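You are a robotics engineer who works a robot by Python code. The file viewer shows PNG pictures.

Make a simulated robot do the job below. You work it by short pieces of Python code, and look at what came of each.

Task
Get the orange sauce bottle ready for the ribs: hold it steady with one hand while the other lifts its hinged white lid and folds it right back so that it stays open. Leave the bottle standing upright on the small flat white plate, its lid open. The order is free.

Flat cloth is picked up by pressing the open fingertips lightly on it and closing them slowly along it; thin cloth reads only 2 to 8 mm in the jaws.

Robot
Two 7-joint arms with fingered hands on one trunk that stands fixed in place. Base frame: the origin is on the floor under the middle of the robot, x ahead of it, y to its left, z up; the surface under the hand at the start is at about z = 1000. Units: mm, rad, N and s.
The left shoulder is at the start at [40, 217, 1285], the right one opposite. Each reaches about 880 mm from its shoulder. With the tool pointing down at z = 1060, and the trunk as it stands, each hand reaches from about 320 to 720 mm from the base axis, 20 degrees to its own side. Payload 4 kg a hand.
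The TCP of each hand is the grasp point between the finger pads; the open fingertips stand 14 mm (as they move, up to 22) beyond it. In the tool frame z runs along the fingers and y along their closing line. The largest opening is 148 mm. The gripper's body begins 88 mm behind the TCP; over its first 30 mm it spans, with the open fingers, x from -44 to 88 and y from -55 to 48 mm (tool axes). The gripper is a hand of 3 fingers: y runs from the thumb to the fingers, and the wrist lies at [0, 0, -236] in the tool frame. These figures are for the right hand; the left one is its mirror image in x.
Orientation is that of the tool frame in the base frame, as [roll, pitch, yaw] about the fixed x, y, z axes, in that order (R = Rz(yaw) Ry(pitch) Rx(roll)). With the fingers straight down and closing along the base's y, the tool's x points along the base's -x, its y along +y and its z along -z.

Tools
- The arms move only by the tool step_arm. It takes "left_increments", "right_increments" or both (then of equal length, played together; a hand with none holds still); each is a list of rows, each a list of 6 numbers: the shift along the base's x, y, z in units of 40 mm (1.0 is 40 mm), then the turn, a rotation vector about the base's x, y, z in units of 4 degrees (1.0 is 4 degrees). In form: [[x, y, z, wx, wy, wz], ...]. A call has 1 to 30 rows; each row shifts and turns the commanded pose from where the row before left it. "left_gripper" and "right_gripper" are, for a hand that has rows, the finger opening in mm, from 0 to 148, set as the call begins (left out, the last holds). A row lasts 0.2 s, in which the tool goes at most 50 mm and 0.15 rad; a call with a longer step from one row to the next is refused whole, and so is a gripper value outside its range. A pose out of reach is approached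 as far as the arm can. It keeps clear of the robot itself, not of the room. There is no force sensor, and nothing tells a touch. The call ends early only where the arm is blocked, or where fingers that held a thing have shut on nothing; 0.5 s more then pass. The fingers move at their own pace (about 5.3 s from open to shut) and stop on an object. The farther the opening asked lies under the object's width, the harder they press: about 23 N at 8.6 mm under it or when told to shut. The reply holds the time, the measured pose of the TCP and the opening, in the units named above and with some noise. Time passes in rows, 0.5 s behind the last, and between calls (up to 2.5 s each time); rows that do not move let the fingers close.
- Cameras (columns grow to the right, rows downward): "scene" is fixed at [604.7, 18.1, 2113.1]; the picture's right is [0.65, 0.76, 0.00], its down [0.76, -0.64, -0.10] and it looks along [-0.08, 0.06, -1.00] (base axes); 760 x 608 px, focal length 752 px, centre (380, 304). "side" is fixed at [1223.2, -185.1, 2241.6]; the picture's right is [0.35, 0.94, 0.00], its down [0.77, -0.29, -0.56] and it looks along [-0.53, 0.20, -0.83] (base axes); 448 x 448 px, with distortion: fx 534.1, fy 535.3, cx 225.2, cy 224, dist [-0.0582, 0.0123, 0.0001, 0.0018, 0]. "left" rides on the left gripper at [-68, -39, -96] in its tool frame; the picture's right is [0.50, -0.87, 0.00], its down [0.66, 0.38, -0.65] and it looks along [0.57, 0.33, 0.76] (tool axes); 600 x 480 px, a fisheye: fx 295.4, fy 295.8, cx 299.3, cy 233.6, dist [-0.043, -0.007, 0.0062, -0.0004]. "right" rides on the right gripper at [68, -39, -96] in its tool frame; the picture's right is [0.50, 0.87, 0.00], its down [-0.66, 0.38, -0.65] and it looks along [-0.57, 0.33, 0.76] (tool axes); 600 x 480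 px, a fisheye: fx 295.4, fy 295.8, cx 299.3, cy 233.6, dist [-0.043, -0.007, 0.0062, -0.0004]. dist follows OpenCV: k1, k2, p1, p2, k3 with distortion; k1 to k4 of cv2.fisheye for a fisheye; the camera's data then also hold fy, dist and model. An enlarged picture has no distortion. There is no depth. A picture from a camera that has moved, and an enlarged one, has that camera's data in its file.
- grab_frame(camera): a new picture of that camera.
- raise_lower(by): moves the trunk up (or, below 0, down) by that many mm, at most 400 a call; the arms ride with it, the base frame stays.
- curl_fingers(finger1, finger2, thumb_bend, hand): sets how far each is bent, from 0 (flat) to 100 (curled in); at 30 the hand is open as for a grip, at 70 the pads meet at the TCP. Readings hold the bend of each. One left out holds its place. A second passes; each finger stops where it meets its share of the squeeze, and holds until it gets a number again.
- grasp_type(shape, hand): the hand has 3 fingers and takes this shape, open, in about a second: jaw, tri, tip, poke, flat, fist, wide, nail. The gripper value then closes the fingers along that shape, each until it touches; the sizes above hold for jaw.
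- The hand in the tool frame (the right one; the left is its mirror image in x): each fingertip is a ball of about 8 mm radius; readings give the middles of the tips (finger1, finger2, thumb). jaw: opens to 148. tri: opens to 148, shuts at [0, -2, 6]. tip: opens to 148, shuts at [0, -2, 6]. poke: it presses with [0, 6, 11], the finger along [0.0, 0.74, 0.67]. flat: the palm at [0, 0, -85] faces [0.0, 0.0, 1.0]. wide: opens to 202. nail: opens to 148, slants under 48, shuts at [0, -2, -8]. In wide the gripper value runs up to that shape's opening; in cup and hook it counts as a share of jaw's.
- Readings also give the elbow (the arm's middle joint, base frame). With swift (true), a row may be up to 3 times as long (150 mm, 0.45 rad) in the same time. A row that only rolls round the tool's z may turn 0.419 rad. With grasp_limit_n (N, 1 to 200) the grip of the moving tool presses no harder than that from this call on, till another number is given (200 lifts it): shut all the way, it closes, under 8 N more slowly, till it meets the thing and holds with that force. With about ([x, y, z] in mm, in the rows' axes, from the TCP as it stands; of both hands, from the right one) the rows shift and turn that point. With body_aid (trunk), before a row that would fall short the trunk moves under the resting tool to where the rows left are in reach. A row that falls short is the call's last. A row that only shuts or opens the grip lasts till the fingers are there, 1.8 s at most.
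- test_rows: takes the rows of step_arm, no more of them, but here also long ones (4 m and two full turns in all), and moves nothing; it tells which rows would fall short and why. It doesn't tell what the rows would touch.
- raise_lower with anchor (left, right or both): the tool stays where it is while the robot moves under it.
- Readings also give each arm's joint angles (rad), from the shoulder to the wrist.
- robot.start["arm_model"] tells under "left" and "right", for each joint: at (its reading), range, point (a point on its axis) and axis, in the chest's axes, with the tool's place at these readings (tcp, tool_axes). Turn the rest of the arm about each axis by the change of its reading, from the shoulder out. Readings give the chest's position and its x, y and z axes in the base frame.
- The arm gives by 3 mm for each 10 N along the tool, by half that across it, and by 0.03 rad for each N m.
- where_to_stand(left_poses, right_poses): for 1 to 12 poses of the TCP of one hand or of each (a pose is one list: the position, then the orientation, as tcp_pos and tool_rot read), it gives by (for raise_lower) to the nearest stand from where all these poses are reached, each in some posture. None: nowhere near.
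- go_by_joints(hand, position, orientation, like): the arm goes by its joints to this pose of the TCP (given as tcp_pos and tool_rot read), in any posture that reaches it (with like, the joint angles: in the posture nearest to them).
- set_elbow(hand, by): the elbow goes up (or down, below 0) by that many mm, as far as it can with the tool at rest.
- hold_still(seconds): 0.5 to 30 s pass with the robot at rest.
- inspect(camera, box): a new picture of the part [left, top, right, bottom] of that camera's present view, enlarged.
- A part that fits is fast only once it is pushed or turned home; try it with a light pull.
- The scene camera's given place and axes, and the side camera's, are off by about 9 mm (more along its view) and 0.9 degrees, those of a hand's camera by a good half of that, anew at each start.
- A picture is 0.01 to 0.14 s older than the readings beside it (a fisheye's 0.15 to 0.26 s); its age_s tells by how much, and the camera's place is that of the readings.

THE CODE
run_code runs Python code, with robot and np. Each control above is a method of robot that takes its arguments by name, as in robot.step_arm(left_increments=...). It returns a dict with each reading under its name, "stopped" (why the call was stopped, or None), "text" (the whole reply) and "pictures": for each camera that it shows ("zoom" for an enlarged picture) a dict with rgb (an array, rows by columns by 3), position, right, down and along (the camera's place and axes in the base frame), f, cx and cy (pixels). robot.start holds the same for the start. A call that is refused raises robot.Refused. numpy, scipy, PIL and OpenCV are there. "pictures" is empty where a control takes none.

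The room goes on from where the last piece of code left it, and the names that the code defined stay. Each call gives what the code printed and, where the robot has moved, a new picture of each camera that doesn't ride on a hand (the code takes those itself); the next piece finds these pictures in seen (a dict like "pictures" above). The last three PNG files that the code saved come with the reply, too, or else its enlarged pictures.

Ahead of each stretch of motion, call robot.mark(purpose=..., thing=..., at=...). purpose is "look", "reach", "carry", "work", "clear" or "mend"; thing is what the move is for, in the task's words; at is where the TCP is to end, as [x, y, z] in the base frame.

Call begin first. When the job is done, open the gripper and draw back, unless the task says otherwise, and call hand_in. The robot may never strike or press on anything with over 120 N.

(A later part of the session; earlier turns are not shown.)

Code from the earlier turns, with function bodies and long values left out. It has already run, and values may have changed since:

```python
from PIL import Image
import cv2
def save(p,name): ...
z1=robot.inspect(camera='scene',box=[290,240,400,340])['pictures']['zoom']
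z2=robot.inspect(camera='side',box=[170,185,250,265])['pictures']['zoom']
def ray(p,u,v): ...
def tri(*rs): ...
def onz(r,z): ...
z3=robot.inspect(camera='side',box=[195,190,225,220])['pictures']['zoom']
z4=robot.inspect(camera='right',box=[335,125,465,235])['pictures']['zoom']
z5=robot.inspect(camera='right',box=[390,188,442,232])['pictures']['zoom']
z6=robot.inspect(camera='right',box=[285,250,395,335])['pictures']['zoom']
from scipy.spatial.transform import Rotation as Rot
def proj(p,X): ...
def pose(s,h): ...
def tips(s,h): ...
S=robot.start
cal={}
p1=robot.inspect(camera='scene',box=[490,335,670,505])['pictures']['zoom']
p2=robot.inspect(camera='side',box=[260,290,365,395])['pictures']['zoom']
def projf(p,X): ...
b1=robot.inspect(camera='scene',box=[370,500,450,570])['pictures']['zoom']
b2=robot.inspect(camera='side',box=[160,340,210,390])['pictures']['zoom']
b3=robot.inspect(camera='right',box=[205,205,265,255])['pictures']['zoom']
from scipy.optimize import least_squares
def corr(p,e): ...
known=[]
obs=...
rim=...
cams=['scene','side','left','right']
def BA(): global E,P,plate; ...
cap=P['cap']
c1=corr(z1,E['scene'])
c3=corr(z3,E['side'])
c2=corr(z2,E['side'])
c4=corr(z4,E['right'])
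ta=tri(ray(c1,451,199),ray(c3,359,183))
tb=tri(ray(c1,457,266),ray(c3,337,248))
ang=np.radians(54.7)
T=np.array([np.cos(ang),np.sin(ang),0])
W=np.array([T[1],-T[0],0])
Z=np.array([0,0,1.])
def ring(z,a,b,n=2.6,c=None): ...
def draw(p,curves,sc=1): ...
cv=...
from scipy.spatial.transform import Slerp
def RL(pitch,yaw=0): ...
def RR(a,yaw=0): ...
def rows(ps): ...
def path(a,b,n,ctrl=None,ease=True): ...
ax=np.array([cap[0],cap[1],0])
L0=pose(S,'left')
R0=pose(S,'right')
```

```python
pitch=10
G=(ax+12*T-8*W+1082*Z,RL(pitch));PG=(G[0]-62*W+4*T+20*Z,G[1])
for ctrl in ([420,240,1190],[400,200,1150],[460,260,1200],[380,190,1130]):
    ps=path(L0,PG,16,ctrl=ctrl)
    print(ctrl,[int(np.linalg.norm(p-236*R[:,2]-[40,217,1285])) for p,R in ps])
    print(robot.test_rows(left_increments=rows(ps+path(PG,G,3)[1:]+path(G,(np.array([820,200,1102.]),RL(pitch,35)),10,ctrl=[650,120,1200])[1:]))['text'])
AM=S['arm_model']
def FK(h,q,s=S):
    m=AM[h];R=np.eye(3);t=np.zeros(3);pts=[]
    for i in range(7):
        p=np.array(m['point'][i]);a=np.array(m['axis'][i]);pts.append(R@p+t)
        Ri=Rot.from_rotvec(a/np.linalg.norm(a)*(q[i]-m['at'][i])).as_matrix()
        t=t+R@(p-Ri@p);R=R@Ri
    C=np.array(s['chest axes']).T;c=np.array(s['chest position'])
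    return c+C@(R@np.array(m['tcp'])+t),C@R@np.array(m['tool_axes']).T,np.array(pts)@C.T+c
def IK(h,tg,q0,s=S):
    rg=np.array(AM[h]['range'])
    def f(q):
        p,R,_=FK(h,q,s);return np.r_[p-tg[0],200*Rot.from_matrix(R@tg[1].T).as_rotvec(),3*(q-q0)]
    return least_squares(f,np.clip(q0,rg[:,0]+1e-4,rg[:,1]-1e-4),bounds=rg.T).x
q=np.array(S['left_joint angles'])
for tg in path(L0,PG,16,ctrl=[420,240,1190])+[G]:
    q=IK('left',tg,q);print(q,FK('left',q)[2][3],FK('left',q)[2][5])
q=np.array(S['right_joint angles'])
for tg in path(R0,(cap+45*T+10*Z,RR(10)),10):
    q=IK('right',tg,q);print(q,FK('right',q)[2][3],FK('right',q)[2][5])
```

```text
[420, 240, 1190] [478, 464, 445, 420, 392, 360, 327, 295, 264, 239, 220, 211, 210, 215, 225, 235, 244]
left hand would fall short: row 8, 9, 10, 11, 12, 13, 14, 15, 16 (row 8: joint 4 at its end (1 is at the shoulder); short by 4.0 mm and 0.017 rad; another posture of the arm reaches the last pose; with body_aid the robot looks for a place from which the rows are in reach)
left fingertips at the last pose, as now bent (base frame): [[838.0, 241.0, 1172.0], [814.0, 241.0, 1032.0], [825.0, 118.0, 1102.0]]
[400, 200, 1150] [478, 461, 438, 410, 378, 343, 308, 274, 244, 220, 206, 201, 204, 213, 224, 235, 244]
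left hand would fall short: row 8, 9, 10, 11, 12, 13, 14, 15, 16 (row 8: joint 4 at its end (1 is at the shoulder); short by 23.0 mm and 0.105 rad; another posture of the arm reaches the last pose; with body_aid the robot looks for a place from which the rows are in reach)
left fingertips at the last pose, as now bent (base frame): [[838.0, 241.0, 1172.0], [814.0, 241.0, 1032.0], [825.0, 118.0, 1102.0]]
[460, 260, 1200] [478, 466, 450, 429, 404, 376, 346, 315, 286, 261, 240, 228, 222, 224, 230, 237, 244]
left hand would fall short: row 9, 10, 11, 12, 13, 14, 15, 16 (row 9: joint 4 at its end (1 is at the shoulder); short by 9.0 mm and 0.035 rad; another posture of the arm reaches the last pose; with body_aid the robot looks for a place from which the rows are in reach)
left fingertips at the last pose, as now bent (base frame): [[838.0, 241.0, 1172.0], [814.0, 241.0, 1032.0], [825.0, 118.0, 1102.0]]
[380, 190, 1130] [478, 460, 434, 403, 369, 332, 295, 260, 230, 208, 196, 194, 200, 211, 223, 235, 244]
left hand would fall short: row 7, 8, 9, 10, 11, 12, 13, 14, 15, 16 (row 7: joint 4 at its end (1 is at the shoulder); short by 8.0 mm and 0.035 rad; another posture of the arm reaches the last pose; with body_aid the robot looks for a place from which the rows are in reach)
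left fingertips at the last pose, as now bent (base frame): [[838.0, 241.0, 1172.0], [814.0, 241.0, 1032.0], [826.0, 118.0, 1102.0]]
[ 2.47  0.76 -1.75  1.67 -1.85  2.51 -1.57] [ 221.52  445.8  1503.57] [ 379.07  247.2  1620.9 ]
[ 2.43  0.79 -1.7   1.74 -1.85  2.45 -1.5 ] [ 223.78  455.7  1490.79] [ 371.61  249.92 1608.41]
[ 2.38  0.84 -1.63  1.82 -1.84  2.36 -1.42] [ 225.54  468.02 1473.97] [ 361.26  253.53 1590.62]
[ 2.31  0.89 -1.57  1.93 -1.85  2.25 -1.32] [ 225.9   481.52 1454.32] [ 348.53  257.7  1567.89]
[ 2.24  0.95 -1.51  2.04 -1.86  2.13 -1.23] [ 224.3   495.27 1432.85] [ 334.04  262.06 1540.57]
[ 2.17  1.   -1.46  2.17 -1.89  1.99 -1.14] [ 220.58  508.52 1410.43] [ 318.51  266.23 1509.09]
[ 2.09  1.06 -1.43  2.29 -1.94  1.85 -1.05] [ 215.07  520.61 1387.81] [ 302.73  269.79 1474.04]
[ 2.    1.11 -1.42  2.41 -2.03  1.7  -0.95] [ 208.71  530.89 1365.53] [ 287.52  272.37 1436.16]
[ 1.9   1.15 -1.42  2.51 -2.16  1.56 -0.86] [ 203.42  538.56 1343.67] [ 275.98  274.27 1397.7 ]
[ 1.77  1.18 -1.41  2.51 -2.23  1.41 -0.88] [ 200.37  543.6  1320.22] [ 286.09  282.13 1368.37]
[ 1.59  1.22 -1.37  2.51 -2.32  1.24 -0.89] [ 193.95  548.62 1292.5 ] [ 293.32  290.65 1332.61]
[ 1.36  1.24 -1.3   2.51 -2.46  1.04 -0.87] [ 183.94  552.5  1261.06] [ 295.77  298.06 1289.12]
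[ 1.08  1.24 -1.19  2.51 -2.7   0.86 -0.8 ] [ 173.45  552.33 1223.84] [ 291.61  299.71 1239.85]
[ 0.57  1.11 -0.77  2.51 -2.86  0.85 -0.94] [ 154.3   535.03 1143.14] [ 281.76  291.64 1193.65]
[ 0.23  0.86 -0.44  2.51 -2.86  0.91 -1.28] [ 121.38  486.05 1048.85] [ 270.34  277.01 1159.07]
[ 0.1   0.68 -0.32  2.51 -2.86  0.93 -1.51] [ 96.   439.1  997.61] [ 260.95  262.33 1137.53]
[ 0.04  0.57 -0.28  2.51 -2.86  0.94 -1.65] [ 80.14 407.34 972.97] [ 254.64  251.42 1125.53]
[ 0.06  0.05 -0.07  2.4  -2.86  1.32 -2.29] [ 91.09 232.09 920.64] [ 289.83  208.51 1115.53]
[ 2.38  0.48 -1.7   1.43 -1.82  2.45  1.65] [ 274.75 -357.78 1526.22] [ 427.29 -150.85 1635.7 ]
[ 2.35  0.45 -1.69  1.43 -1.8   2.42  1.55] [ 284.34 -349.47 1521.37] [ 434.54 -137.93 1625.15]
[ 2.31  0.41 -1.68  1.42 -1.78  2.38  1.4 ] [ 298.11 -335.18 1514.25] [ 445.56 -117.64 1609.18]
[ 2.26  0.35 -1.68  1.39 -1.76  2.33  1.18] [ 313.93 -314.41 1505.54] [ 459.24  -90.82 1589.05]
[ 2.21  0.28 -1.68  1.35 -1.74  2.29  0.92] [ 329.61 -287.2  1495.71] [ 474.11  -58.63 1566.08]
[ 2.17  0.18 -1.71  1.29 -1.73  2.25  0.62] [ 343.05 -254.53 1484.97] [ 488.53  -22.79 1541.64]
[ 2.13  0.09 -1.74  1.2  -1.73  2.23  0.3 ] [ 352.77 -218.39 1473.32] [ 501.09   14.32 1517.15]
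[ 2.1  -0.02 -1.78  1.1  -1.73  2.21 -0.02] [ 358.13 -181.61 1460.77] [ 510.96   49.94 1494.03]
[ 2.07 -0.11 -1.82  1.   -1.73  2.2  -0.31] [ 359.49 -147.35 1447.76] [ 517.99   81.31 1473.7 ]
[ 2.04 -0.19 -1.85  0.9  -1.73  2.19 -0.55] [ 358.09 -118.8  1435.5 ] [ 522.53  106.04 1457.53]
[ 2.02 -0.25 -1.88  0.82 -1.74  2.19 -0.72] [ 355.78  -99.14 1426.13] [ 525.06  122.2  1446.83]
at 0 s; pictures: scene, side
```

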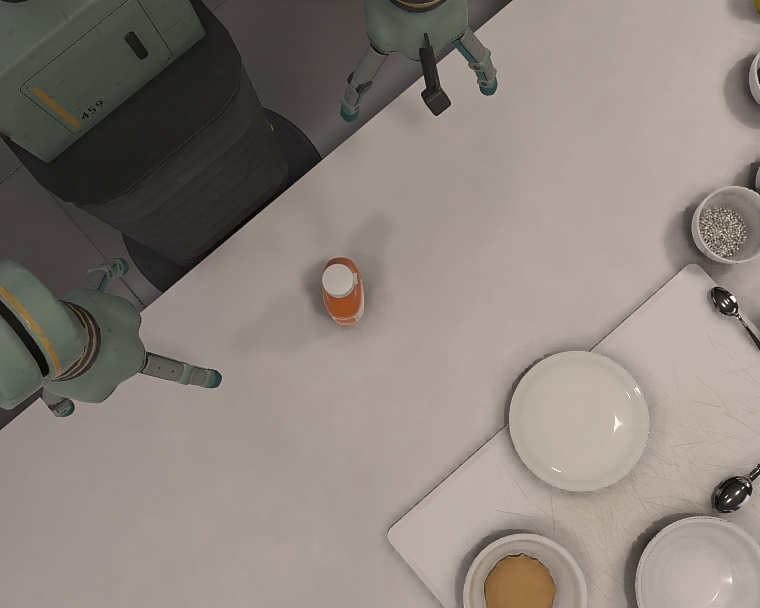

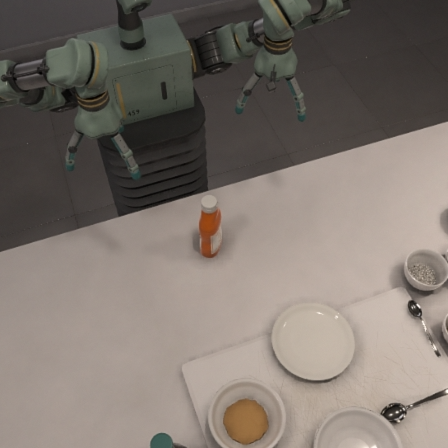

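```python
rng=np.random.default_rng(0)
def IKall(h,tg,n=40,s=S):
    rg=np.array(AM[h]['range']);out=[]
    for k in range(n):
        q0=rng.uniform(rg[:,0],rg[:,1])
        def f(q):
            p,R,_=FK(h,q,s);return np.r_[p-tg[0],200*Rot.from_matrix(R@tg[1].T).as_rotvec()]
        r_=least_squares(f,q0,bounds=rg.T,max_nfev=40)
        if r_.cost<.1: out.append(r_.x)
    return sorted(out,key=lambda q:(q[5]>0,FK(h,q,s)[2][3][2]))
for nm,tg in (('G10',(G[0],RL(10))),('G25',(G[0],RL(25))),('P10',(np.array([820,200,1102.]),RL(10,35))),('P25',(np.array([820,200,1102.]),RL(25,35)))):
    print(nm)
    for q in IKall('left',tg,24): print(q,FK('left',q)[2][3].round())
```

```text
G10
[ 0.15  0.36 -0.36  2.42  0.71 -1.13  1.99] [118. 334. 945.]
[ 0.1  -0.4   0.25  2.42  1.2  -1.79  1.36] [104.  81. 949.]
[ 0.57  0.8  -1.03  2.42  0.15 -1.    2.84] [ 201.  459. 1061.]
[ 1.16  0.86 -1.77  2.42 -0.12 -1.17 -2.79] [ 275.  475. 1173.]
[ 0.53  0.78 -0.98  2.42  2.8   0.99 -0.89] [ 195.  455. 1052.]
[ 0.86  0.87 -1.4   2.42  2.56  1.06 -0.53] [ 239.  476. 1118.]
[ 1.59  0.7  -2.34  2.42  2.13  1.43  0.04] [ 333.  435. 1267.]
G25
[ 0.49  0.55 -0.63  2.47  0.88 -1.55  2.52] [ 211.  391. 1011.]
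[ 0.6   0.65 -0.79  2.47  0.8  -1.46  2.65] [ 227.  422. 1045.]
[ 0.26 -0.24  0.06  2.47  2.79  2.19 -2.78] [160. 132. 948.]
[ 0.28 -0.36  0.15  2.47  2.69  2.29 -2.99] [161.  92. 961.]
[ 1.9   0.57 -2.49  2.47  2.55  1.3   0.19] [ 348.  398. 1362.]
P10
[ 0.81 -0.03 -0.01  1.2   0.15 -0.71  1.78] [ 324.  207. 1052.]
[ 0.81 -0.04  0.01  1.2   0.15 -0.71  1.76] [ 324.  204. 1052.]
[ 0.82  0.11 -0.25  1.2   0.12 -0.72  2.08] [ 326.  249. 1057.]
[ 0.83 -0.18  0.26  1.2   0.19 -0.71  1.44] [ 324.  160. 1060.]
[ 0.85 -0.24  0.4   1.2   0.21 -0.71  1.27] [ 326.  139. 1068.]
[ 0.86 -0.26  0.43  1.2   0.21 -0.71  1.23] [ 326.  135. 1070.]
[ 0.86 -0.28  0.46  1.2   0.22 -0.71  1.2 ] [ 327.  130. 1073.]
[ 0.91 -0.35  0.64  1.2   0.24 -0.72  0.99] [ 331.  107. 1089.]
[ 0.94 -0.38  0.71  1.2   0.25 -0.72  0.91] [ 332.   98. 1097.]
[ 1.03  0.4  -0.96  1.2   0.08 -0.78  2.88] [ 345.  338. 1121.]
[ 1.28  0.49 -1.49  1.2   2.81  0.83 -0.19] [ 363.  360. 1190.]
P25
[ 0.95  0.09 -0.22  1.16  0.36 -1.12  2.07] [ 352.  242. 1094.]
[ 1.    0.23 -0.52  1.16  0.47 -1.09  2.31] [ 356.  286. 1112.]
[ 1.03 -0.33  0.61  1.16  0.03 -1.05  1.36] [ 353.  115. 1122.]
[ 1.07 -0.38  0.74  1.16 -0.03 -1.02  1.25] [ 354.  100. 1136.]
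[ 1.09  0.34 -0.8   1.16  0.54 -1.04  2.51] [ 361.  318. 1139.]
[ 1.62  0.43 -1.99  1.16  0.68 -0.73 -2.96] [ 383.  344. 1289.]
[ 1.69  0.4  -2.14  1.16  0.67 -0.68 -2.84] [ 385.  335. 1308.]
[ 1.77 -0.39  2.36  1.16 -0.3  -0.57 -0.19] [ 382.   96. 1331.]
[ 1.83  0.27 -2.53  1.16  0.58 -0.56 -2.46] [ 390.  298. 1350.]
[ 1.83  0.27 -2.54  1.16  0.57 -0.55 -2.44] [ 391.  296. 1351.]
[ 1.59  0.44 -1.91  1.16 -2.85  0.76 -0.28] [ 382.  348. 1279.]
[ 1.61  0.44 -1.97  1.16 -2.85  0.74 -0.22] [ 383.  345. 1286.]
at 0 s; pictures: none, as the robot has not moved
```

```python
def IKe(h,tg,q0,ez,s=S):
    rg=np.array(AM[h]['range'])
    def f(q):
        p,R,pts=FK(h,q,s);return np.r_[p-tg[0],200*Rot.from_matrix(R@tg[1].T).as_rotvec(),.05*(pts[3][2]-ez)]
    r_=least_squares(f,np.clip(q0,rg[:,0]+1e-4,rg[:,1]-1e-4),bounds=rg.T);return r_.x
G=(ax+12*T-8*W+1082*Z,RL(10))
Rp=RL(10,-20);PG=(ax-85*Rp[:,2]*[1,1,0]+20*Rp[:,1]+1115*Z,Rp)
print(PG[0])
qs=np.array(S['left_joint angles'])
for ez in (1230,1300):
  for seed in ([1.5,.8,-2,2.2,-.3,-1.2,-2.4],):
    qp=IKe('left',PG,np.array(seed),ez);print('PG',qp)
    for t in np.linspace(0,1,11):
        p,R,pts=FK('left',qs+(qp-qs)*t);tp=p+np.array(S['left_fingertips'])@R.T
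        print(p.round(),R[:,2],'low',tp[:,2].min().round(),'d',np.linalg.norm((tp-ax)[:,:2],axis=1).min().round())
    q=IKe('left',G,qp,ez);print('G',q,FK('left',q)[2][3])
    for yaw in (15,25,35):
        for tg in path(G,(np.array([820,200,1102.]),RL(10,yaw)),4,ctrl=[650,120,1200])[2::2]:
            q2=IKe('left',tg,q,ez);print(yaw,q2,FK('left',q2)[2][3].round(),(FK('left',q2)[0]-tg[0]).round())
```

```text
[ 444.29  132.24 1115.  ]
PG [ 1.21  1.25 -1.66  2.33 -0.64 -0.2  -2.75]
[ 374.  246. 1386.] [ 0. -0. -1.] low 1380.0 d 151.0
[ 403.  236. 1334.] [ 0.01 -0.09 -1.  ] low 1322.0 d 143.0
[ 422.  216. 1283.] [ 0.01 -0.21 -0.98] low 1262.0 d 137.0
[ 430.  189. 1239.] [-0.   -0.37 -0.93] low 1204.0 d 117.0
[ 430.  159. 1204.] [-0.01 -0.53 -0.85] low 1156.0 d 76.0
[ 427.  131. 1180.] [-0.   -0.68 -0.73] low 1119.0 d 44.0
[ 425.  109. 1164.] [ 0.04 -0.81 -0.59] low 1095.0 d 25.0
[ 425.   97. 1155.] [ 0.12 -0.89 -0.44] low 1081.0 d 21.0
[ 430.   96. 1146.] [ 0.24 -0.92 -0.31] low 1071.0 d 32.0
[ 438.  108. 1134.] [ 0.4  -0.89 -0.21] low 1060.0 d 56.0
[ 444.  132. 1115.] [ 0.56 -0.81 -0.17] low 1043.0 d 89.0
G [ 1.43  0.79 -2.13  2.42 -0.18 -1.31 -2.48] [ 310.4   457.42 1230.  ]
15 [ 1.37  0.85 -1.62  1.95  0.11 -0.74 -2.96] [ 299.  470. 1230.] [ 0. -0. -0.]
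15 [ 1.43  0.57 -1.79  1.08 -0.6  -0.26 -2.33] [ 359.  387. 1230.] [ 0. -0.  0.]
25 [ 1.38  0.81 -1.64  1.99  0.15 -0.92 -2.88] [ 307.  461. 1230.] [0. 0. 0.]
25 [ 1.43  0.54 -1.79  1.18 -0.1  -0.56 -2.64] [ 364.  378. 1230.] [-0. -0. -0.]
35 [ 1.39  0.77 -1.66  2.02  0.21 -1.1  -2.81] [ 317.  450. 1230.] [-0. -0.  0.]
35 [ 1.43  0.48 -1.8   1.2   0.12 -0.85 -2.64] [ 373.  358. 1230.] [ 0.  0. -0.]
PG [ 1.8   1.14 -2.4   2.33 -1.09 -0.49 -2.09]
[ 374.  246. 1386.] [ 0. -0. -1.] low 1380.0 d 151.0
[ 417.  250. 1337.] [ 0.08 -0.02 -1.  ] low 1325.0 d 140.0
[ 450.  242. 1288.] [ 0.14 -0.09 -0.99] low 1269.0 d 129.0
[ 472.  226. 1241.] [ 0.19 -0.2  -0.96] low 1214.0 d 117.0
[ 483.  204. 1198.] [ 0.22 -0.33 -0.92] low 1161.0 d 104.0
[ 485.  179. 1163.] [ 0.25 -0.47 -0.85] low 1116.0 d 92.0
[ 480.  155. 1137.] [ 0.27 -0.61 -0.75] low 1081.0 d 85.0
[ 471.  135. 1121.] [ 0.31 -0.72 -0.62] low 1057.0 d 83.0
[ 461.  124. 1113.] [ 0.37 -0.8  -0.47] low 1045.0 d 71.0
[ 452.  122. 1112.] [ 0.45 -0.83 -0.32] low 1041.0 d 71.0
[ 444.  132. 1115.] [ 0.56 -0.81 -0.17] low 1043.0 d 89.0
G [ 1.7   0.59 -2.52  2.42 -0.17 -1.56 -2.08] [ 352.53  406.23 1300.  ]
15 [ 1.68  0.79 -2.06  1.95 -0.11 -0.8  -2.5 ] [ 316.  456. 1300.] [ 0. -0.  0.]
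15 [ 1.69  0.42 -2.48  1.08 -0.72 -0.57 -1.51] [ 381.  348. 1300.] [ 0. -0.  0.]
25 [ 1.68  0.75 -2.06  1.99  0.02 -0.97 -2.49] [ 324.  447. 1300.] [-0.  0. -0.]
25 [ 1.68  0.41 -2.39  1.18 -0.19 -0.68 -1.96] [ 383.  342. 1300.] [ 0.  0. -0.]
35 [ 1.68  0.71 -2.05  2.02  0.14 -1.15 -2.45] [ 333.  435. 1300.] [-0.  0. -0.]
35 [ 1.68  0.35 -2.37  1.2   0.17 -0.88 -2.13] [ 390.  321. 1300.] [-0.  0.  0.]
at 0 s; pictures: none, as the robot has not moved
```

```python
prof=[(1000,38,24),(1025,43,27),(1065,37,24),(1110,43,27),(1130,40,25),(1150,32,23),(1180,20,20),(1205,20,20)]
pr=np.array(prof,float)
cloud=np.vstack([ring(z,np.interp(z,pr[:,0],pr[:,1]),np.interp(z,pr[:,0],pr[:,2])) for z in range(1000,1206,5)])
from scipy.spatial import cKDTree
kd=cKDTree(cloud)
def handpts(r):
    out=[]
    for a in (150,30,270):
        u=np.array([np.cos(np.radians(a)),np.sin(np.radians(a)),0])
        for t in np.linspace(0,1,8): out.append(u*(37+(r-37)*t+ (4+ (82-r)*.25)*np.sin(np.pi*t))+Z*(-95+105*t))
    return np.array(out)
def clear(p,R,r): 
    d=kd.query(p+handpts(r)@R.T)[0].reshape(3,-1).min(1)-10;return d.round()
Rp=RL(10,-24);PG=(ax-100*Rp[:,2]*[1,1,0]+18*Rp[:,1]+1112*Z,Rp)
qp=IKe('left',PG,np.array([1.8,1.14,-2.4,2.33,-1.09,-.49,-2.09]),1305);print(PG[0],qp)
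for t in np.linspace(0,1,11):
    p,R,pts=FK('left',qs+(qp-qs)*t);print(p.round(),clear(p,R,82),(p+handpts(82)@R.T)[:,2].min().round())
q=qp
for tg in path(PG,G,8):
    q=IKe('left',tg,q,1300);print(q,clear(*tg,70))
```

```text
[ 440.7  145.9 1112. ] [ 1.85  1.17 -2.45  2.26 -1.52 -0.44 -1.71]
[ 374.  246. 1386.] [265. 310. 205.] 1376.0
[ 424.  258. 1339.] [243. 275. 161.] 1322.0
[ 466.  260. 1293.] [226. 252. 125.] 1269.0
[ 497.  255. 1247.] [209. 237. 101.] 1217.0
[ 517.  241. 1204.] [190. 219.  88.] 1166.0
[ 524.  222. 1166.] [168. 198.  67.] 1121.0
[ 521.  201. 1135.] [143. 177.  46.] 1082.0
[ 509.  179. 1114.] [113. 148.  28.] 1053.0
[ 489.  161. 1103.] [ 86. 117.  26.] 1037.0
[ 466.  149. 1103.] [66. 90. 37.] 1033.0
[ 441.  146. 1112.] [64. 73. 56.] 1040.0
[ 1.82  1.18 -2.41  2.26 -1.53 -0.41 -1.71] [60. 69. 50.]
[ 1.81  1.16 -2.42  2.29 -1.33 -0.46 -1.89] [55. 64. 43.]
[ 1.79  1.11 -2.43  2.32 -1.08 -0.55 -2.08] [48. 57. 32.]
[ 1.77  1.04 -2.44  2.35 -0.85 -0.7  -2.21] [40. 47. 22.]
[ 1.75  0.95 -2.46  2.38 -0.66 -0.9  -2.26] [33. 37. 14.]
[ 1.73  0.84 -2.48  2.4  -0.5  -1.11 -2.24] [26. 28. 13.]
[ 1.72  0.74 -2.5   2.42 -0.36 -1.3  -2.19] [20. 20. 16.]
[ 1.71  0.65 -2.51  2.42 -0.25 -1.46 -2.13] [16. 14. 19.]
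[ 1.7   0.59 -2.52  2.42 -0.17 -1.56 -2.08] [12. 11. 21.]
at 0 s; pictures: none, as the robot has not moved
```

```python
eul=lambda R:[float(a) for a in Rot.from_matrix(R).as_euler('xyz')]
fl=lambda v:[float(a) for a in v]
robot.mark(purpose='reach',thing='orange sauce bottle',at=fl(PG[0]))
s1=robot.go_by_joints(hand='left',position=fl(PG[0]),orientation=eul(PG[1]),like=fl(qp))
print(s1['text'])
l1=robot.grab_frame(camera='left')['pictures']['left'];save(l1,'l.png')
print(robot.test_rows(left_increments=rows(path(pose(s1,'left'),G,8)+path(G,(np.array([820,200,1102.]),RL(10,30)),12,ctrl=[650,120,1200])[1:]))['text'])
```

```text
t: 5.3
left_tcp_pos: [439.5, 146.1, 1112.0]
left_tool_rot: [3.128, 1.398, 2.094]
left_opening: 148.1
left_shape: jaw
left_bend: [30.0, 30.0, 30.0]
left_fingertips: [[-71.3, 40.2, 6.5], [71.6, 40.8, 6.1], [-0.4, -81.6, 6.3]]
left_joint angles: [1.77, 1.208, -2.351, 2.279, -1.529, -0.38, -1.752]
left_elbow: [188.8, 551.3, 1293.5]
right_tcp_pos: [426.8, -150.2, 1400.1]
right_tool_rot: [-3.141, -0.003, 3.141]
right_opening: 148.0
right_shape: jaw
right_bend: [30.0, 30.0, 30.0]
right_fingertips: [[70.8, 41.0, 6.0], [-71.0, 40.7, 6.8], [-0.3, -81.8, 5.4]]
right_joint angles: [2.388, 0.487, -1.691, 1.456, -1.819, 2.452, 1.667]
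right_elbow: [273.0, -361.6, 1529.4]
trunk travel left (down, up): [-454.0, 52.0]
chest position: [4.2, 1.2, 1285.3]
chest axes: [[1.0, 0.0, -0.0037], [0.0, 1.0, -0.0009], [0.0037, 0.0009, 1.0]]
every row is in reach
left fingertips at the last pose, as now bent (base frame): [[843.0, 239.0, 1171.0], [818.0, 241.0, 1031.0], [819.0, 118.0, 1101.0]]
at 6 s; pictures: scene, side, l.png
```

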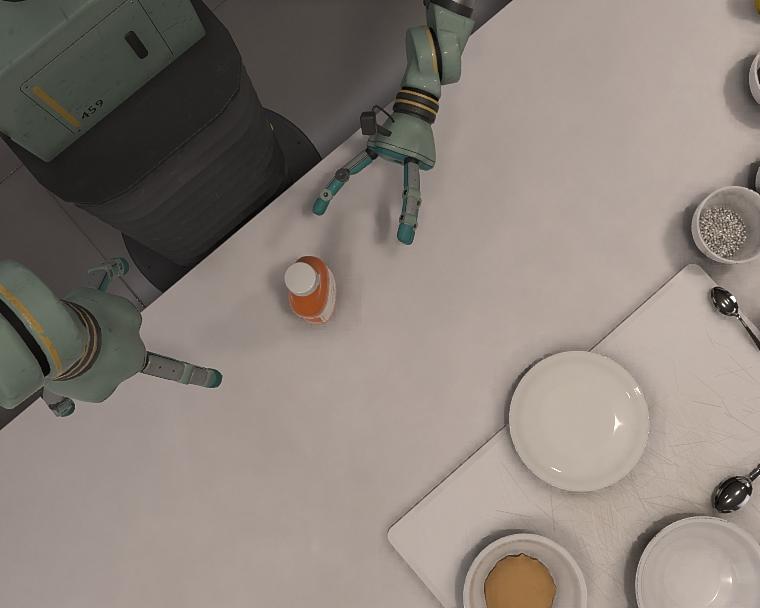

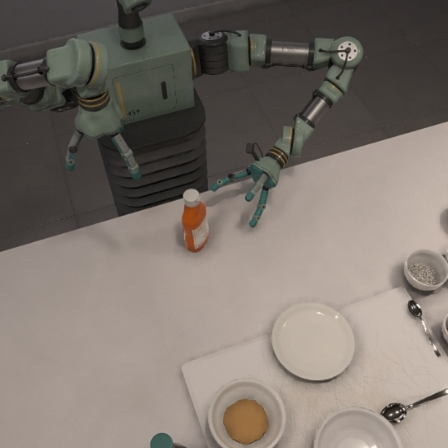

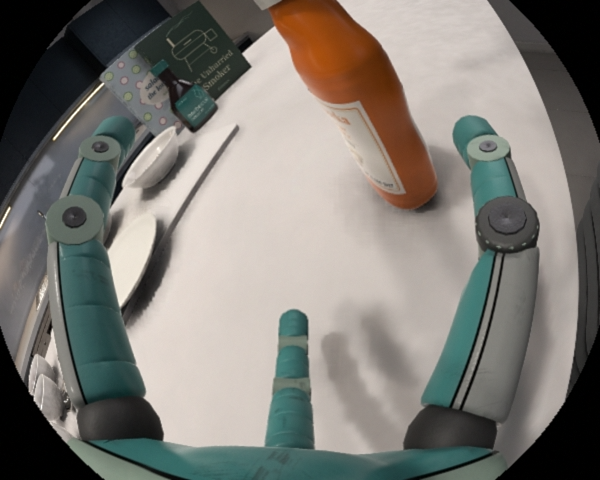

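```python
y1=robot.inspect(camera='scene',box=[255,240,365,340])['pictures']['zoom']
y2=robot.inspect(camera='side',box=[155,180,235,260])['pictures']['zoom']
y3=robot.inspect(camera='right',box=[335,100,485,230])['pictures']['zoom']
save(y1,'z1.png');save(y2,'z2.png');save(y3,'z3.png')
```

```text
at 6 s; pictures: z1.png, z2.png, z3.png
```

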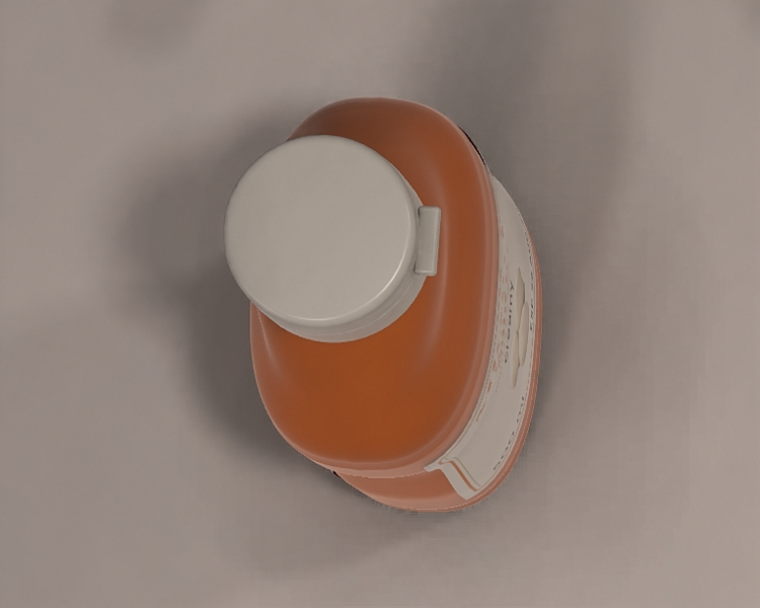

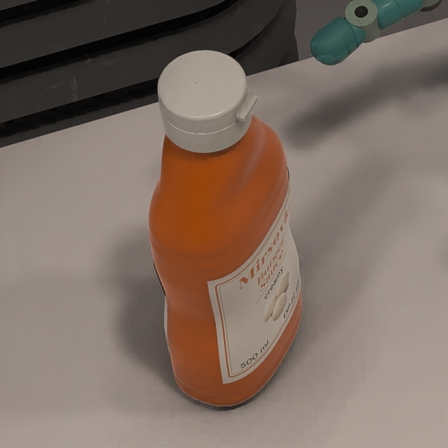

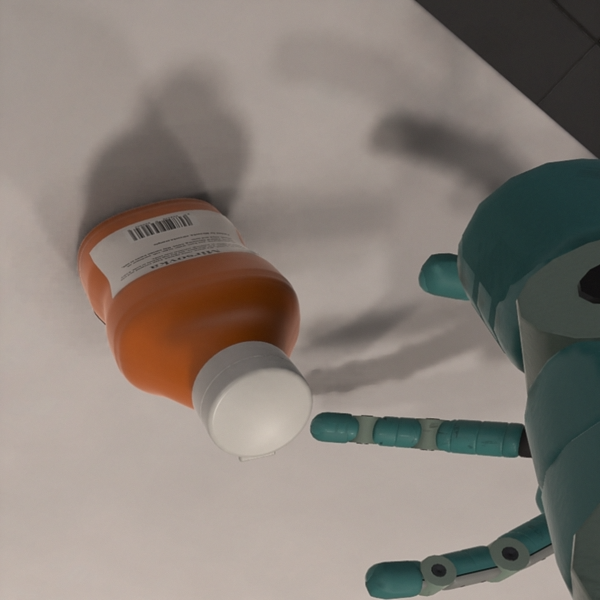

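```python
obs+=[('scene',y1,(321,230),'cap2',.7),('side',y2,(202.5,86),'cap2',1),('right',y3,(262,411),'cap2',1.2)]
tp=tips(s1,'left')
known+=[('right',y3,(326,427),tp[1],1.5),('right',y3,(384,580),tp[0],1.5),('right',y3,(440,275),tp[2],1.5),('side',y2,(329,47),tp[2],1.5)]
BA()
cap=P['cap2']
c1=corr(y1,E['scene']);c2=corr(y2,E['side']);c4=corr(y3,E['right'])
a_,b_=[onz(ray(c1,*uv),cap[2]-4.5)-cap for uv in [(441,208),(436,276)]];print(a_,b_)
m=(a_+b_)/2;print(np.degrees(np.arctan2(m[1],m[0])),np.hypot(*m[:2]),np.degrees(np.arctan2(*(a_-b_)[1::-1]))-90)
ang=np.arctan2(m[1],m[0]);T=np.array([np.cos(ang),np.sin(ang),0]);W=np.array([T[1],-T[0],0]);ax=cap*[1,1,0]
cv=[ring(*p_) for p_ in prof[:-2]]+[ring(1182,19.7,19.7,2),ring(1196,19.7,19.7,2)]
Image.fromarray(np.hstack([draw(c2,cv,900/448),draw(c4,cv,1.5)])).save('m.png')
cloud=np.vstack([ring(z,np.interp(z,pr[:,0],pr[:,1]),np.interp(z,pr[:,0],pr[:,2])) for z in range(1000,1206,5)]);kd=cKDTree(cloud)
G=(ax+14*T-9*W+1082*Z,RL(10));print(G[0])
q=np.array(s1['left_joint angles'])
ps=path(pose(s1,'left'),G,9,ctrl=G[0]-35*W+22*T+8*Z)
for tg,rr in zip(ps,np.linspace(82,62,10)):
    q=IKe('left',tg,q,1300,s1);print(q,clear(*tg,max(rr,66)))
print(robot.test_rows(left_increments=rows(ps))['text'])
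```

```text
cost
17.212767828555293
{'scene': array([-1.07,  5.37, -2.79,  0.33, -0.38,  0.42]), 'side': array([-0.25, -2.82,  5.74,  0.24, -0.03, -0.22]), 'left': array([ 3.05,  2.64,  6.67,  0.02,  0.12, -0.06]), 'right': array([-2.15, -0.89,  4.42,  0.58, -0.42, -0.06])}
[ 827.91  188.73 1030.43   99.33]
{'cap': array([ 474.86,   52.26, 1203.19]), 'cap2': array([ 441.79,   17.79, 1200.63]), 'corner': array([ 769.11, -128.8 , 1010.02])}
[1.28 1.36 1.98 0.35 0.74 0.76 1.4  0.82 0.79 1.71 1.39 1.11 2.43]
[12.3  21.66 -4.5 ] [22.29 11.92 -4.5 ]
44.15235622273508 24.10752760352035 45.71363835798613
[ 445.56   34.   1082.  ]
[ 1.8   1.18 -2.4   2.26 -1.52 -0.42 -1.73] [104. 111.  50.]
[ 1.79  1.15 -2.41  2.29 -1.36 -0.46 -1.88] [ 95. 102.  42.]
[ 1.77  1.1  -2.42  2.31 -1.15 -0.54 -2.04] [82. 88. 31.]
[ 1.75  1.03 -2.44  2.35 -0.96 -0.66 -2.16] [67. 72. 19.]
[ 1.73  0.94 -2.46  2.37 -0.8  -0.81 -2.22] [52. 56. 10.]
[ 1.72  0.85 -2.48  2.39 -0.67 -0.96 -2.24] [39. 42.  6.]
[ 1.71  0.76 -2.5   2.41 -0.56 -1.11 -2.22] [28. 29.  7.]
[ 1.7   0.68 -2.51  2.42 -0.47 -1.24 -2.19] [20. 19. 10.]
[ 1.7   0.62 -2.52  2.42 -0.4  -1.33 -2.16] [15. 13. 14.]
[ 1.69  0.59 -2.52  2.42 -0.35 -1.39 -2.14] [13. 10. 17.]
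every row is in reach
left fingertips at the last pose, as now bent (base frame): [[489.0, 49.0, 1151.0], [472.0, 67.0, 1011.0], [392.0, -28.0, 1081.0]]
at 6 s; pictures: scene, side, m.png
```

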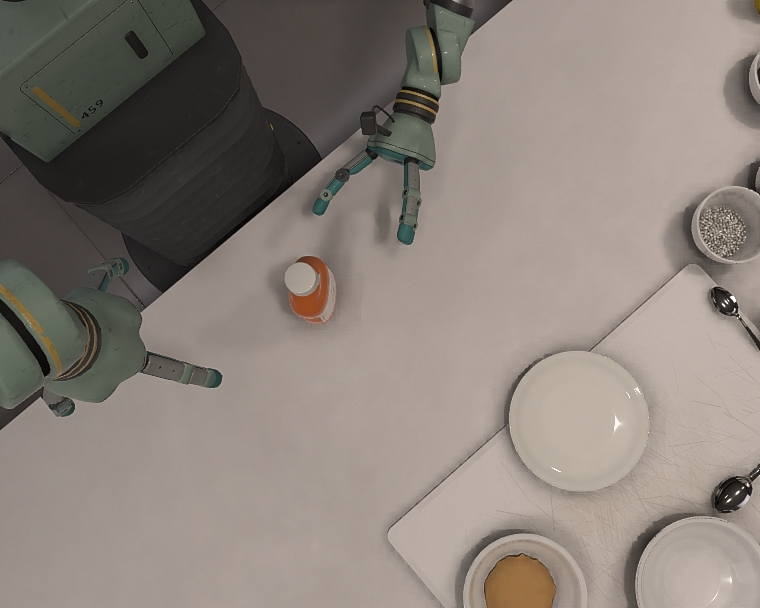

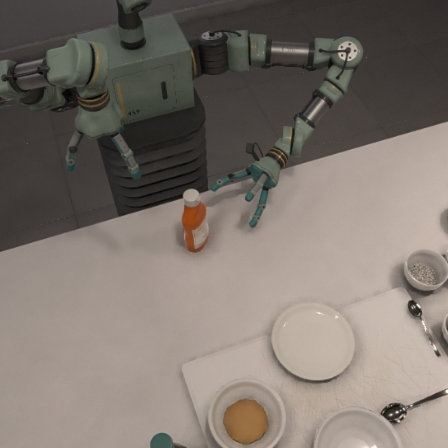

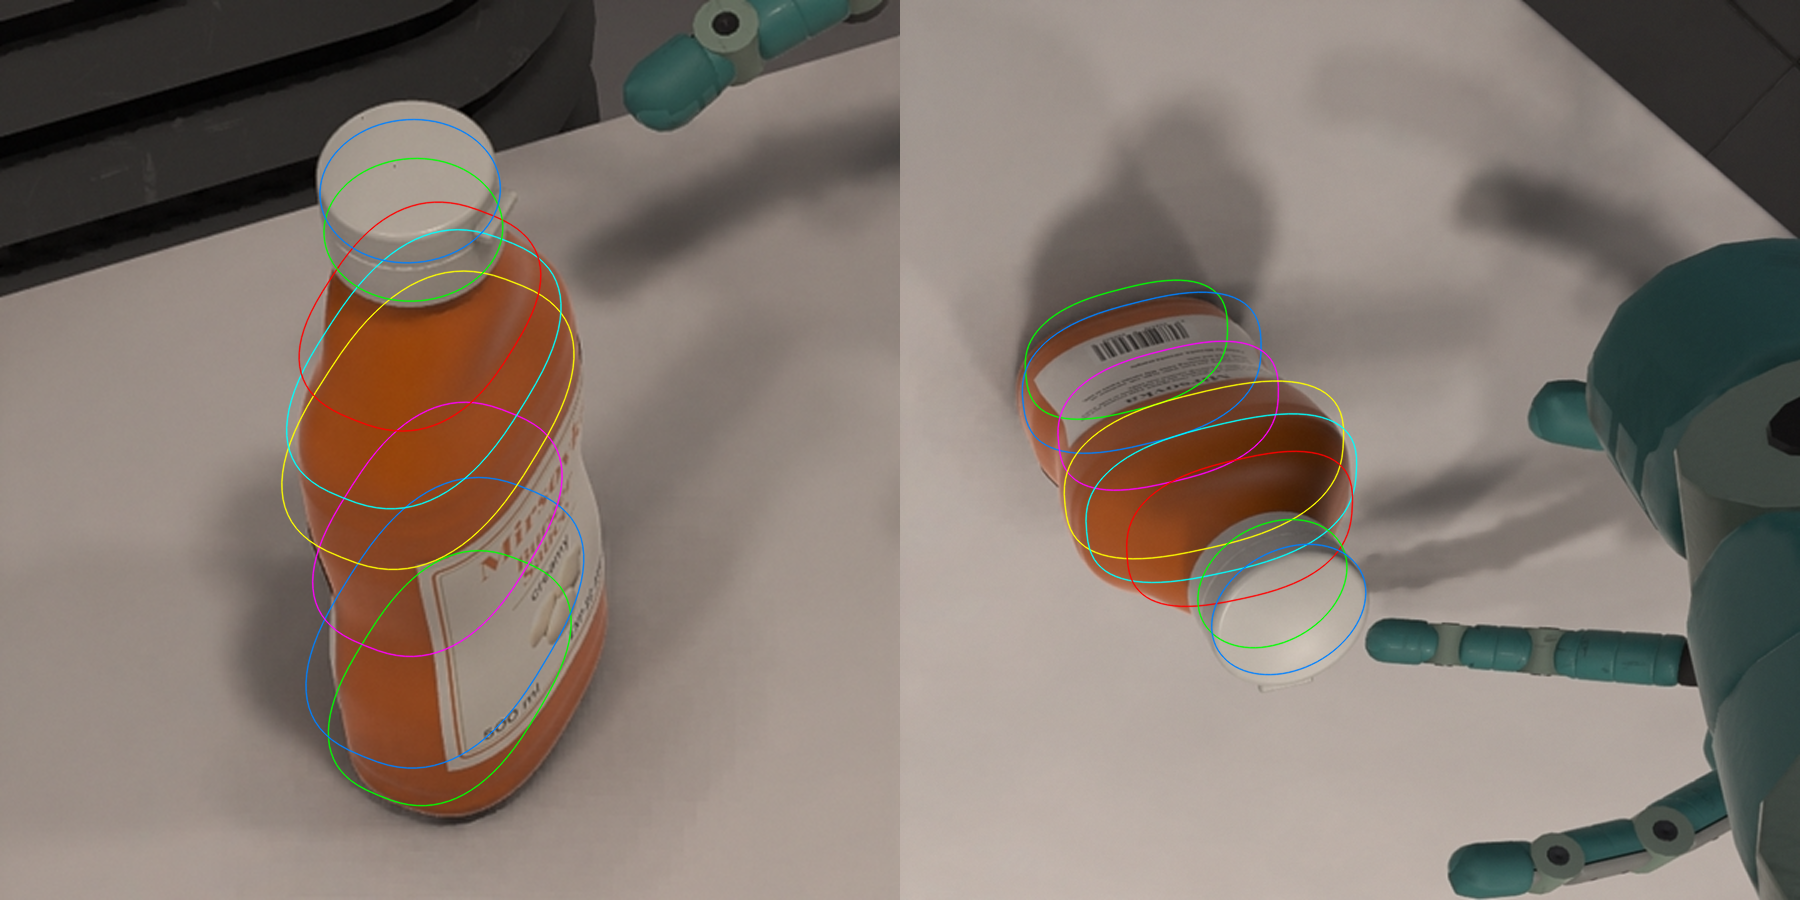

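```python
s1=robot.hold_still(seconds=1.5)
y1=robot.inspect(camera='scene',box=[255,240,365,340])['pictures']['zoom']
y2=robot.inspect(camera='side',box=[155,180,235,260])['pictures']['zoom']
y3=robot.inspect(camera='right',box=[335,100,485,230])['pictures']['zoom']
save(y1,'z1.png');save(y2,'z2.png');save(y3,'z3.png')
```

```text
at 8 s; pictures: scene, side, z1.png, z2.png, z3.png
```

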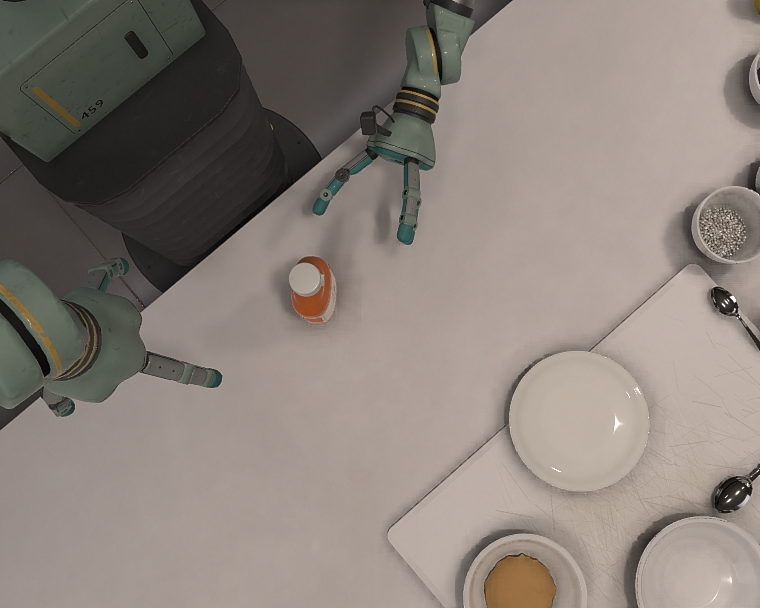

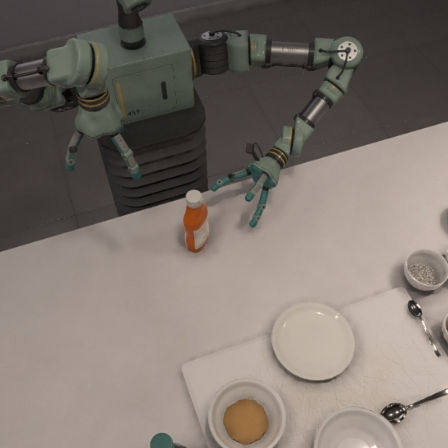

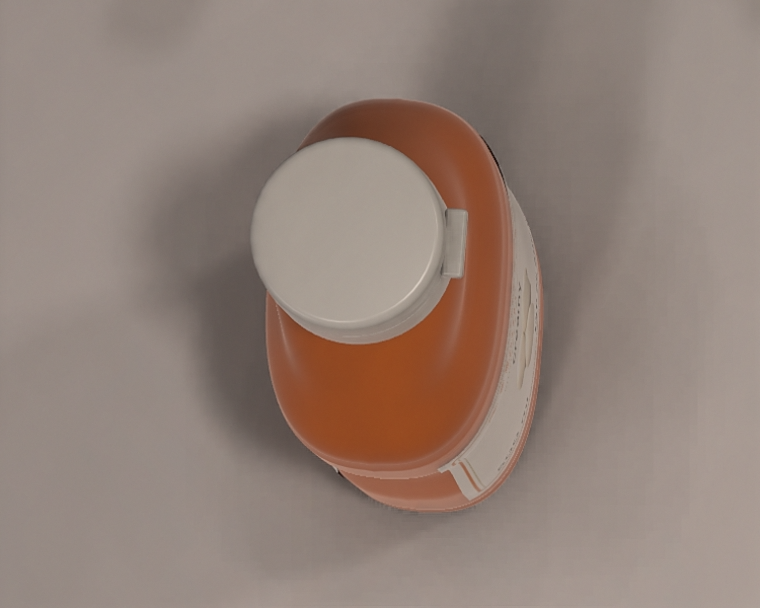

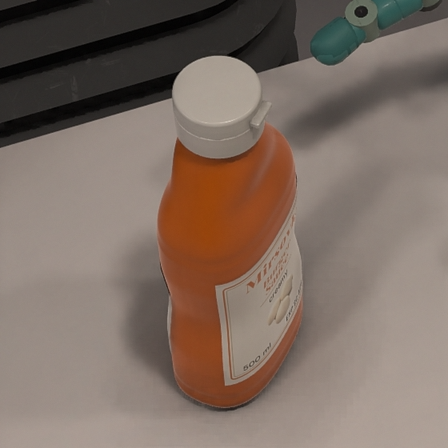

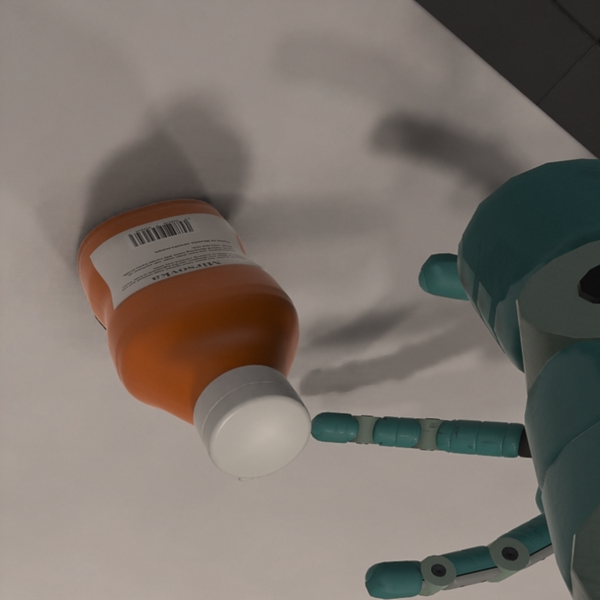

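```python
obs=[o for o in obs if o[3]!='cap2']+[('scene',y1,(347.5,232.5),'cap2',.7),('side',y2,(217,90.5),'cap2',1),('right',y3,(260,436),'cap2',1.2)]
BA()
cap=P['cap2']
c1=corr(y1,E['scene']);c2=corr(y2,E['side']);c4=corr(y3,E['right'])
a_,b_=[onz(ray(c1,*uv),cap[2]-4.5)-cap for uv in [(468,210),(463,278)]];print(a_,b_)
m=(a_+b_)/2;print(np.degrees(np.arctan2(m[1],m[0])),np.hypot(*m[:2]),np.degrees(np.arctan2(*(a_-b_)[1::-1]))-90)
ang=np.radians(45);T=np.array([np.cos(ang),np.sin(ang),0]);W=np.array([T[1],-T[0],0]);ax=cap*[1,1,0]
cv=[ring(*p_) for p_ in prof[:-2]]+[ring(cap[2]-22,19.7,19.7,2),ring(cap[2]-8.7,19.7,19.7,2)]
y4=robot.inspect(camera='left',box=[230,0,470,230])['pictures']['zoom']
Image.fromarray(np.hstack([draw(c2,cv,600/448),draw(c4,cv,1),draw(corr(y4,E['left']),cv,1)])).save('m.png')
cloud=np.vstack([ring(z,np.interp(z,pr[:,0],pr[:,1]),np.interp(z,pr[:,0],pr[:,2])) for z in range(1000,1206,5)]);kd=cKDTree(cloud)
G=(ax+13*T-9*W+1082*Z,RL(10));print(G[0])
q=np.array(s1['left_joint angles'])
ps=path(pose(s1,'left'),G,10,ctrl=G[0]-45*W+8*T+8*Z)
for tg,rr in zip(ps,np.linspace(82,54,11)):
    q=IKe('left',tg,q,1300,s1);print(q,clear(*tg,max(rr,70)))
print(robot.test_rows(left_increments=rows(ps))['text'])
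```

```text
cost
15.672542555322286
{'scene': array([-1.13,  5.15, -2.19,  0.3 , -0.36,  0.42]), 'side': array([ 0.2 , -2.58,  4.94,  0.26, -0.05, -0.22]), 'left': array([ 3.05,  2.64,  6.67,  0.02,  0.12, -0.06]), 'right': array([-2.07, -1.03,  4.24,  0.55, -0.44, -0.09])}
[ 828.06  188.72 1030.63   99.34]
{'cap': array([ 475.01,   52.22, 1203.4 ]), 'cap2': array([ 447.82,   21.81, 1205.01]), 'corner': array([ 769.37, -128.76, 1010.16])}
[1.28 1.36 1.98 0.35 0.74 0.76 1.4  0.81 0.79 1.67 1.39 1.11 2.43]
[11.28 21.45 -4.5 ] [21.21 11.76 -4.5 ]
45.6252631647351 23.229947024179438 45.677599036858254
[ 450.65   37.37 1082.  ]
[ 1.8   1.18 -2.4   2.26 -1.54 -0.42 -1.71] [ 99. 106.  52.]
[ 1.79  1.16 -2.41  2.29 -1.38 -0.45 -1.86] [90. 97. 45.]
[ 1.78  1.12 -2.42  2.32 -1.19 -0.52 -2.02] [77. 84. 37.]
[ 1.76  1.06 -2.44  2.35 -1.   -0.63 -2.14] [63. 70. 28.]
[ 1.74  0.98 -2.46  2.38 -0.85 -0.76 -2.22] [49. 55. 20.]
[ 1.73  0.9  -2.48  2.4  -0.72 -0.91 -2.24] [36. 41. 16.]
[ 1.71  0.81 -2.5   2.42 -0.61 -1.05 -2.24] [27. 30. 15.]
[ 1.71  0.74 -2.51  2.42 -0.52 -1.17 -2.21] [21. 21. 17.]
[ 1.7   0.67 -2.52  2.42 -0.44 -1.27 -2.18] [17. 16. 19.]
[ 1.7   0.62 -2.52  2.42 -0.38 -1.34 -2.16] [14. 13. 20.]
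[ 1.69  0.6  -2.51  2.41 -0.34 -1.39 -2.14] [13. 12. 21.]
every row is in reach
left fingertips at the last pose, as now bent (base frame): [[494.0, 53.0, 1151.0], [476.0, 70.0, 1011.0], [398.0, -25.0, 1081.0]]
at 8 s; pictures: scene, side, m.png
```

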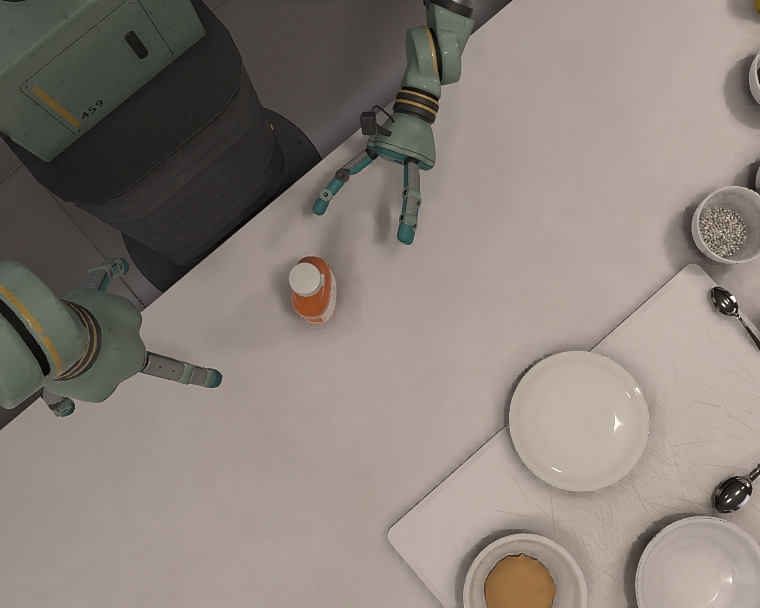

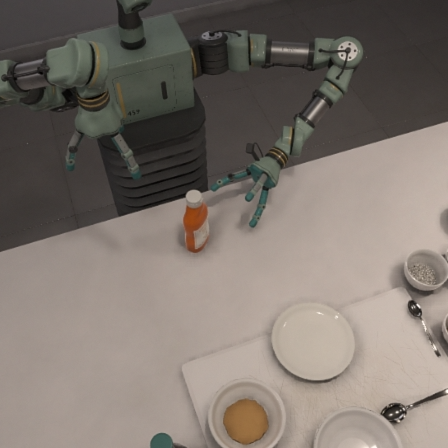

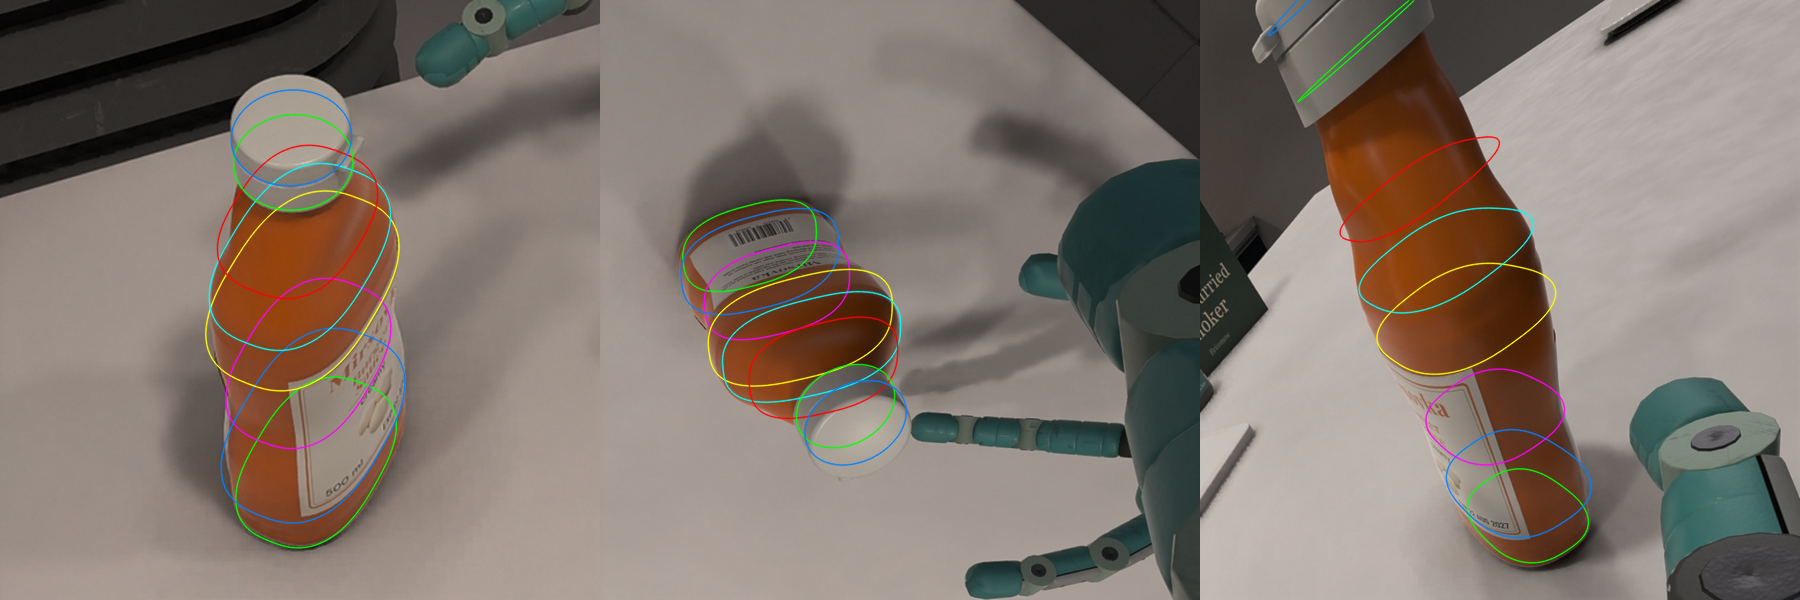

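```python
y5=robot.inspect(camera='left',box=[230,0,340,40])['pictures']['zoom'];save(y5,'z1.png')
robot.mark(purpose='reach',thing='orange sauce bottle',at=fl(G[0]))
ps=path(pose(s1,'left'),G,11,ctrl=G[0]-45*W+6*T+8*Z)
s2=robot.step_arm(left_increments=rows(ps),left_gripper=116)
print(s2['text'])
l2=robot.grab_frame(camera='left')['pictures']['left'];save(l2,'l.png')
y6=robot.inspect(camera='scene',box=[240,190,400,340])['pictures']['zoom'];save(y6,'z2.png')
```

```text
t: 11.1
left_tcp_pos: [452.8, 37.9, 1082.6]
left_tool_rot: [-3.121, 1.395, 2.374]
left_opening: 113.8
left_shape: jaw
left_bend: [39.0, 39.0, 40.0]
left_fingertips: [[-56.6, 32.8, 5.9], [57.4, 32.8, 6.4], [-0.2, -66.3, 6.4]]
left_joint angles: [1.456, 0.784, -2.161, 2.431, -0.307, -1.138, -2.524]
left_elbow: [313.6, 458.8, 1238.5]
right_tcp_pos: [426.9, -151.1, 1400.0]
right_tool_rot: [3.141, -0.003, 3.141]
right_opening: 148.0
right_shape: jaw
right_bend: [30.0, 30.0, 30.0]
right_fingertips: [[70.8, 41.0, 6.0], [-71.0, 40.7, 6.8], [-0.3, -81.8, 5.4]]
right_joint angles: [2.391, 0.487, -1.693, 1.454, -1.819, 2.456, 1.665]
right_elbow: [271.5, -360.5, 1531.0]
left joints allow a turn about the tool's z of: [0.873, -6.283]
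trunk travel left (down, up): [-454.0, 52.0]
chest position: [5.5, 0.4, 1283.3]
chest axes: [[1.0, 0.0, -0.004], [0.0, 1.0, -0.0003], [0.004, 0.0003, 1.0]]
at 11 s; pictures: scene, side, z1.png, l.png, z2.png
```

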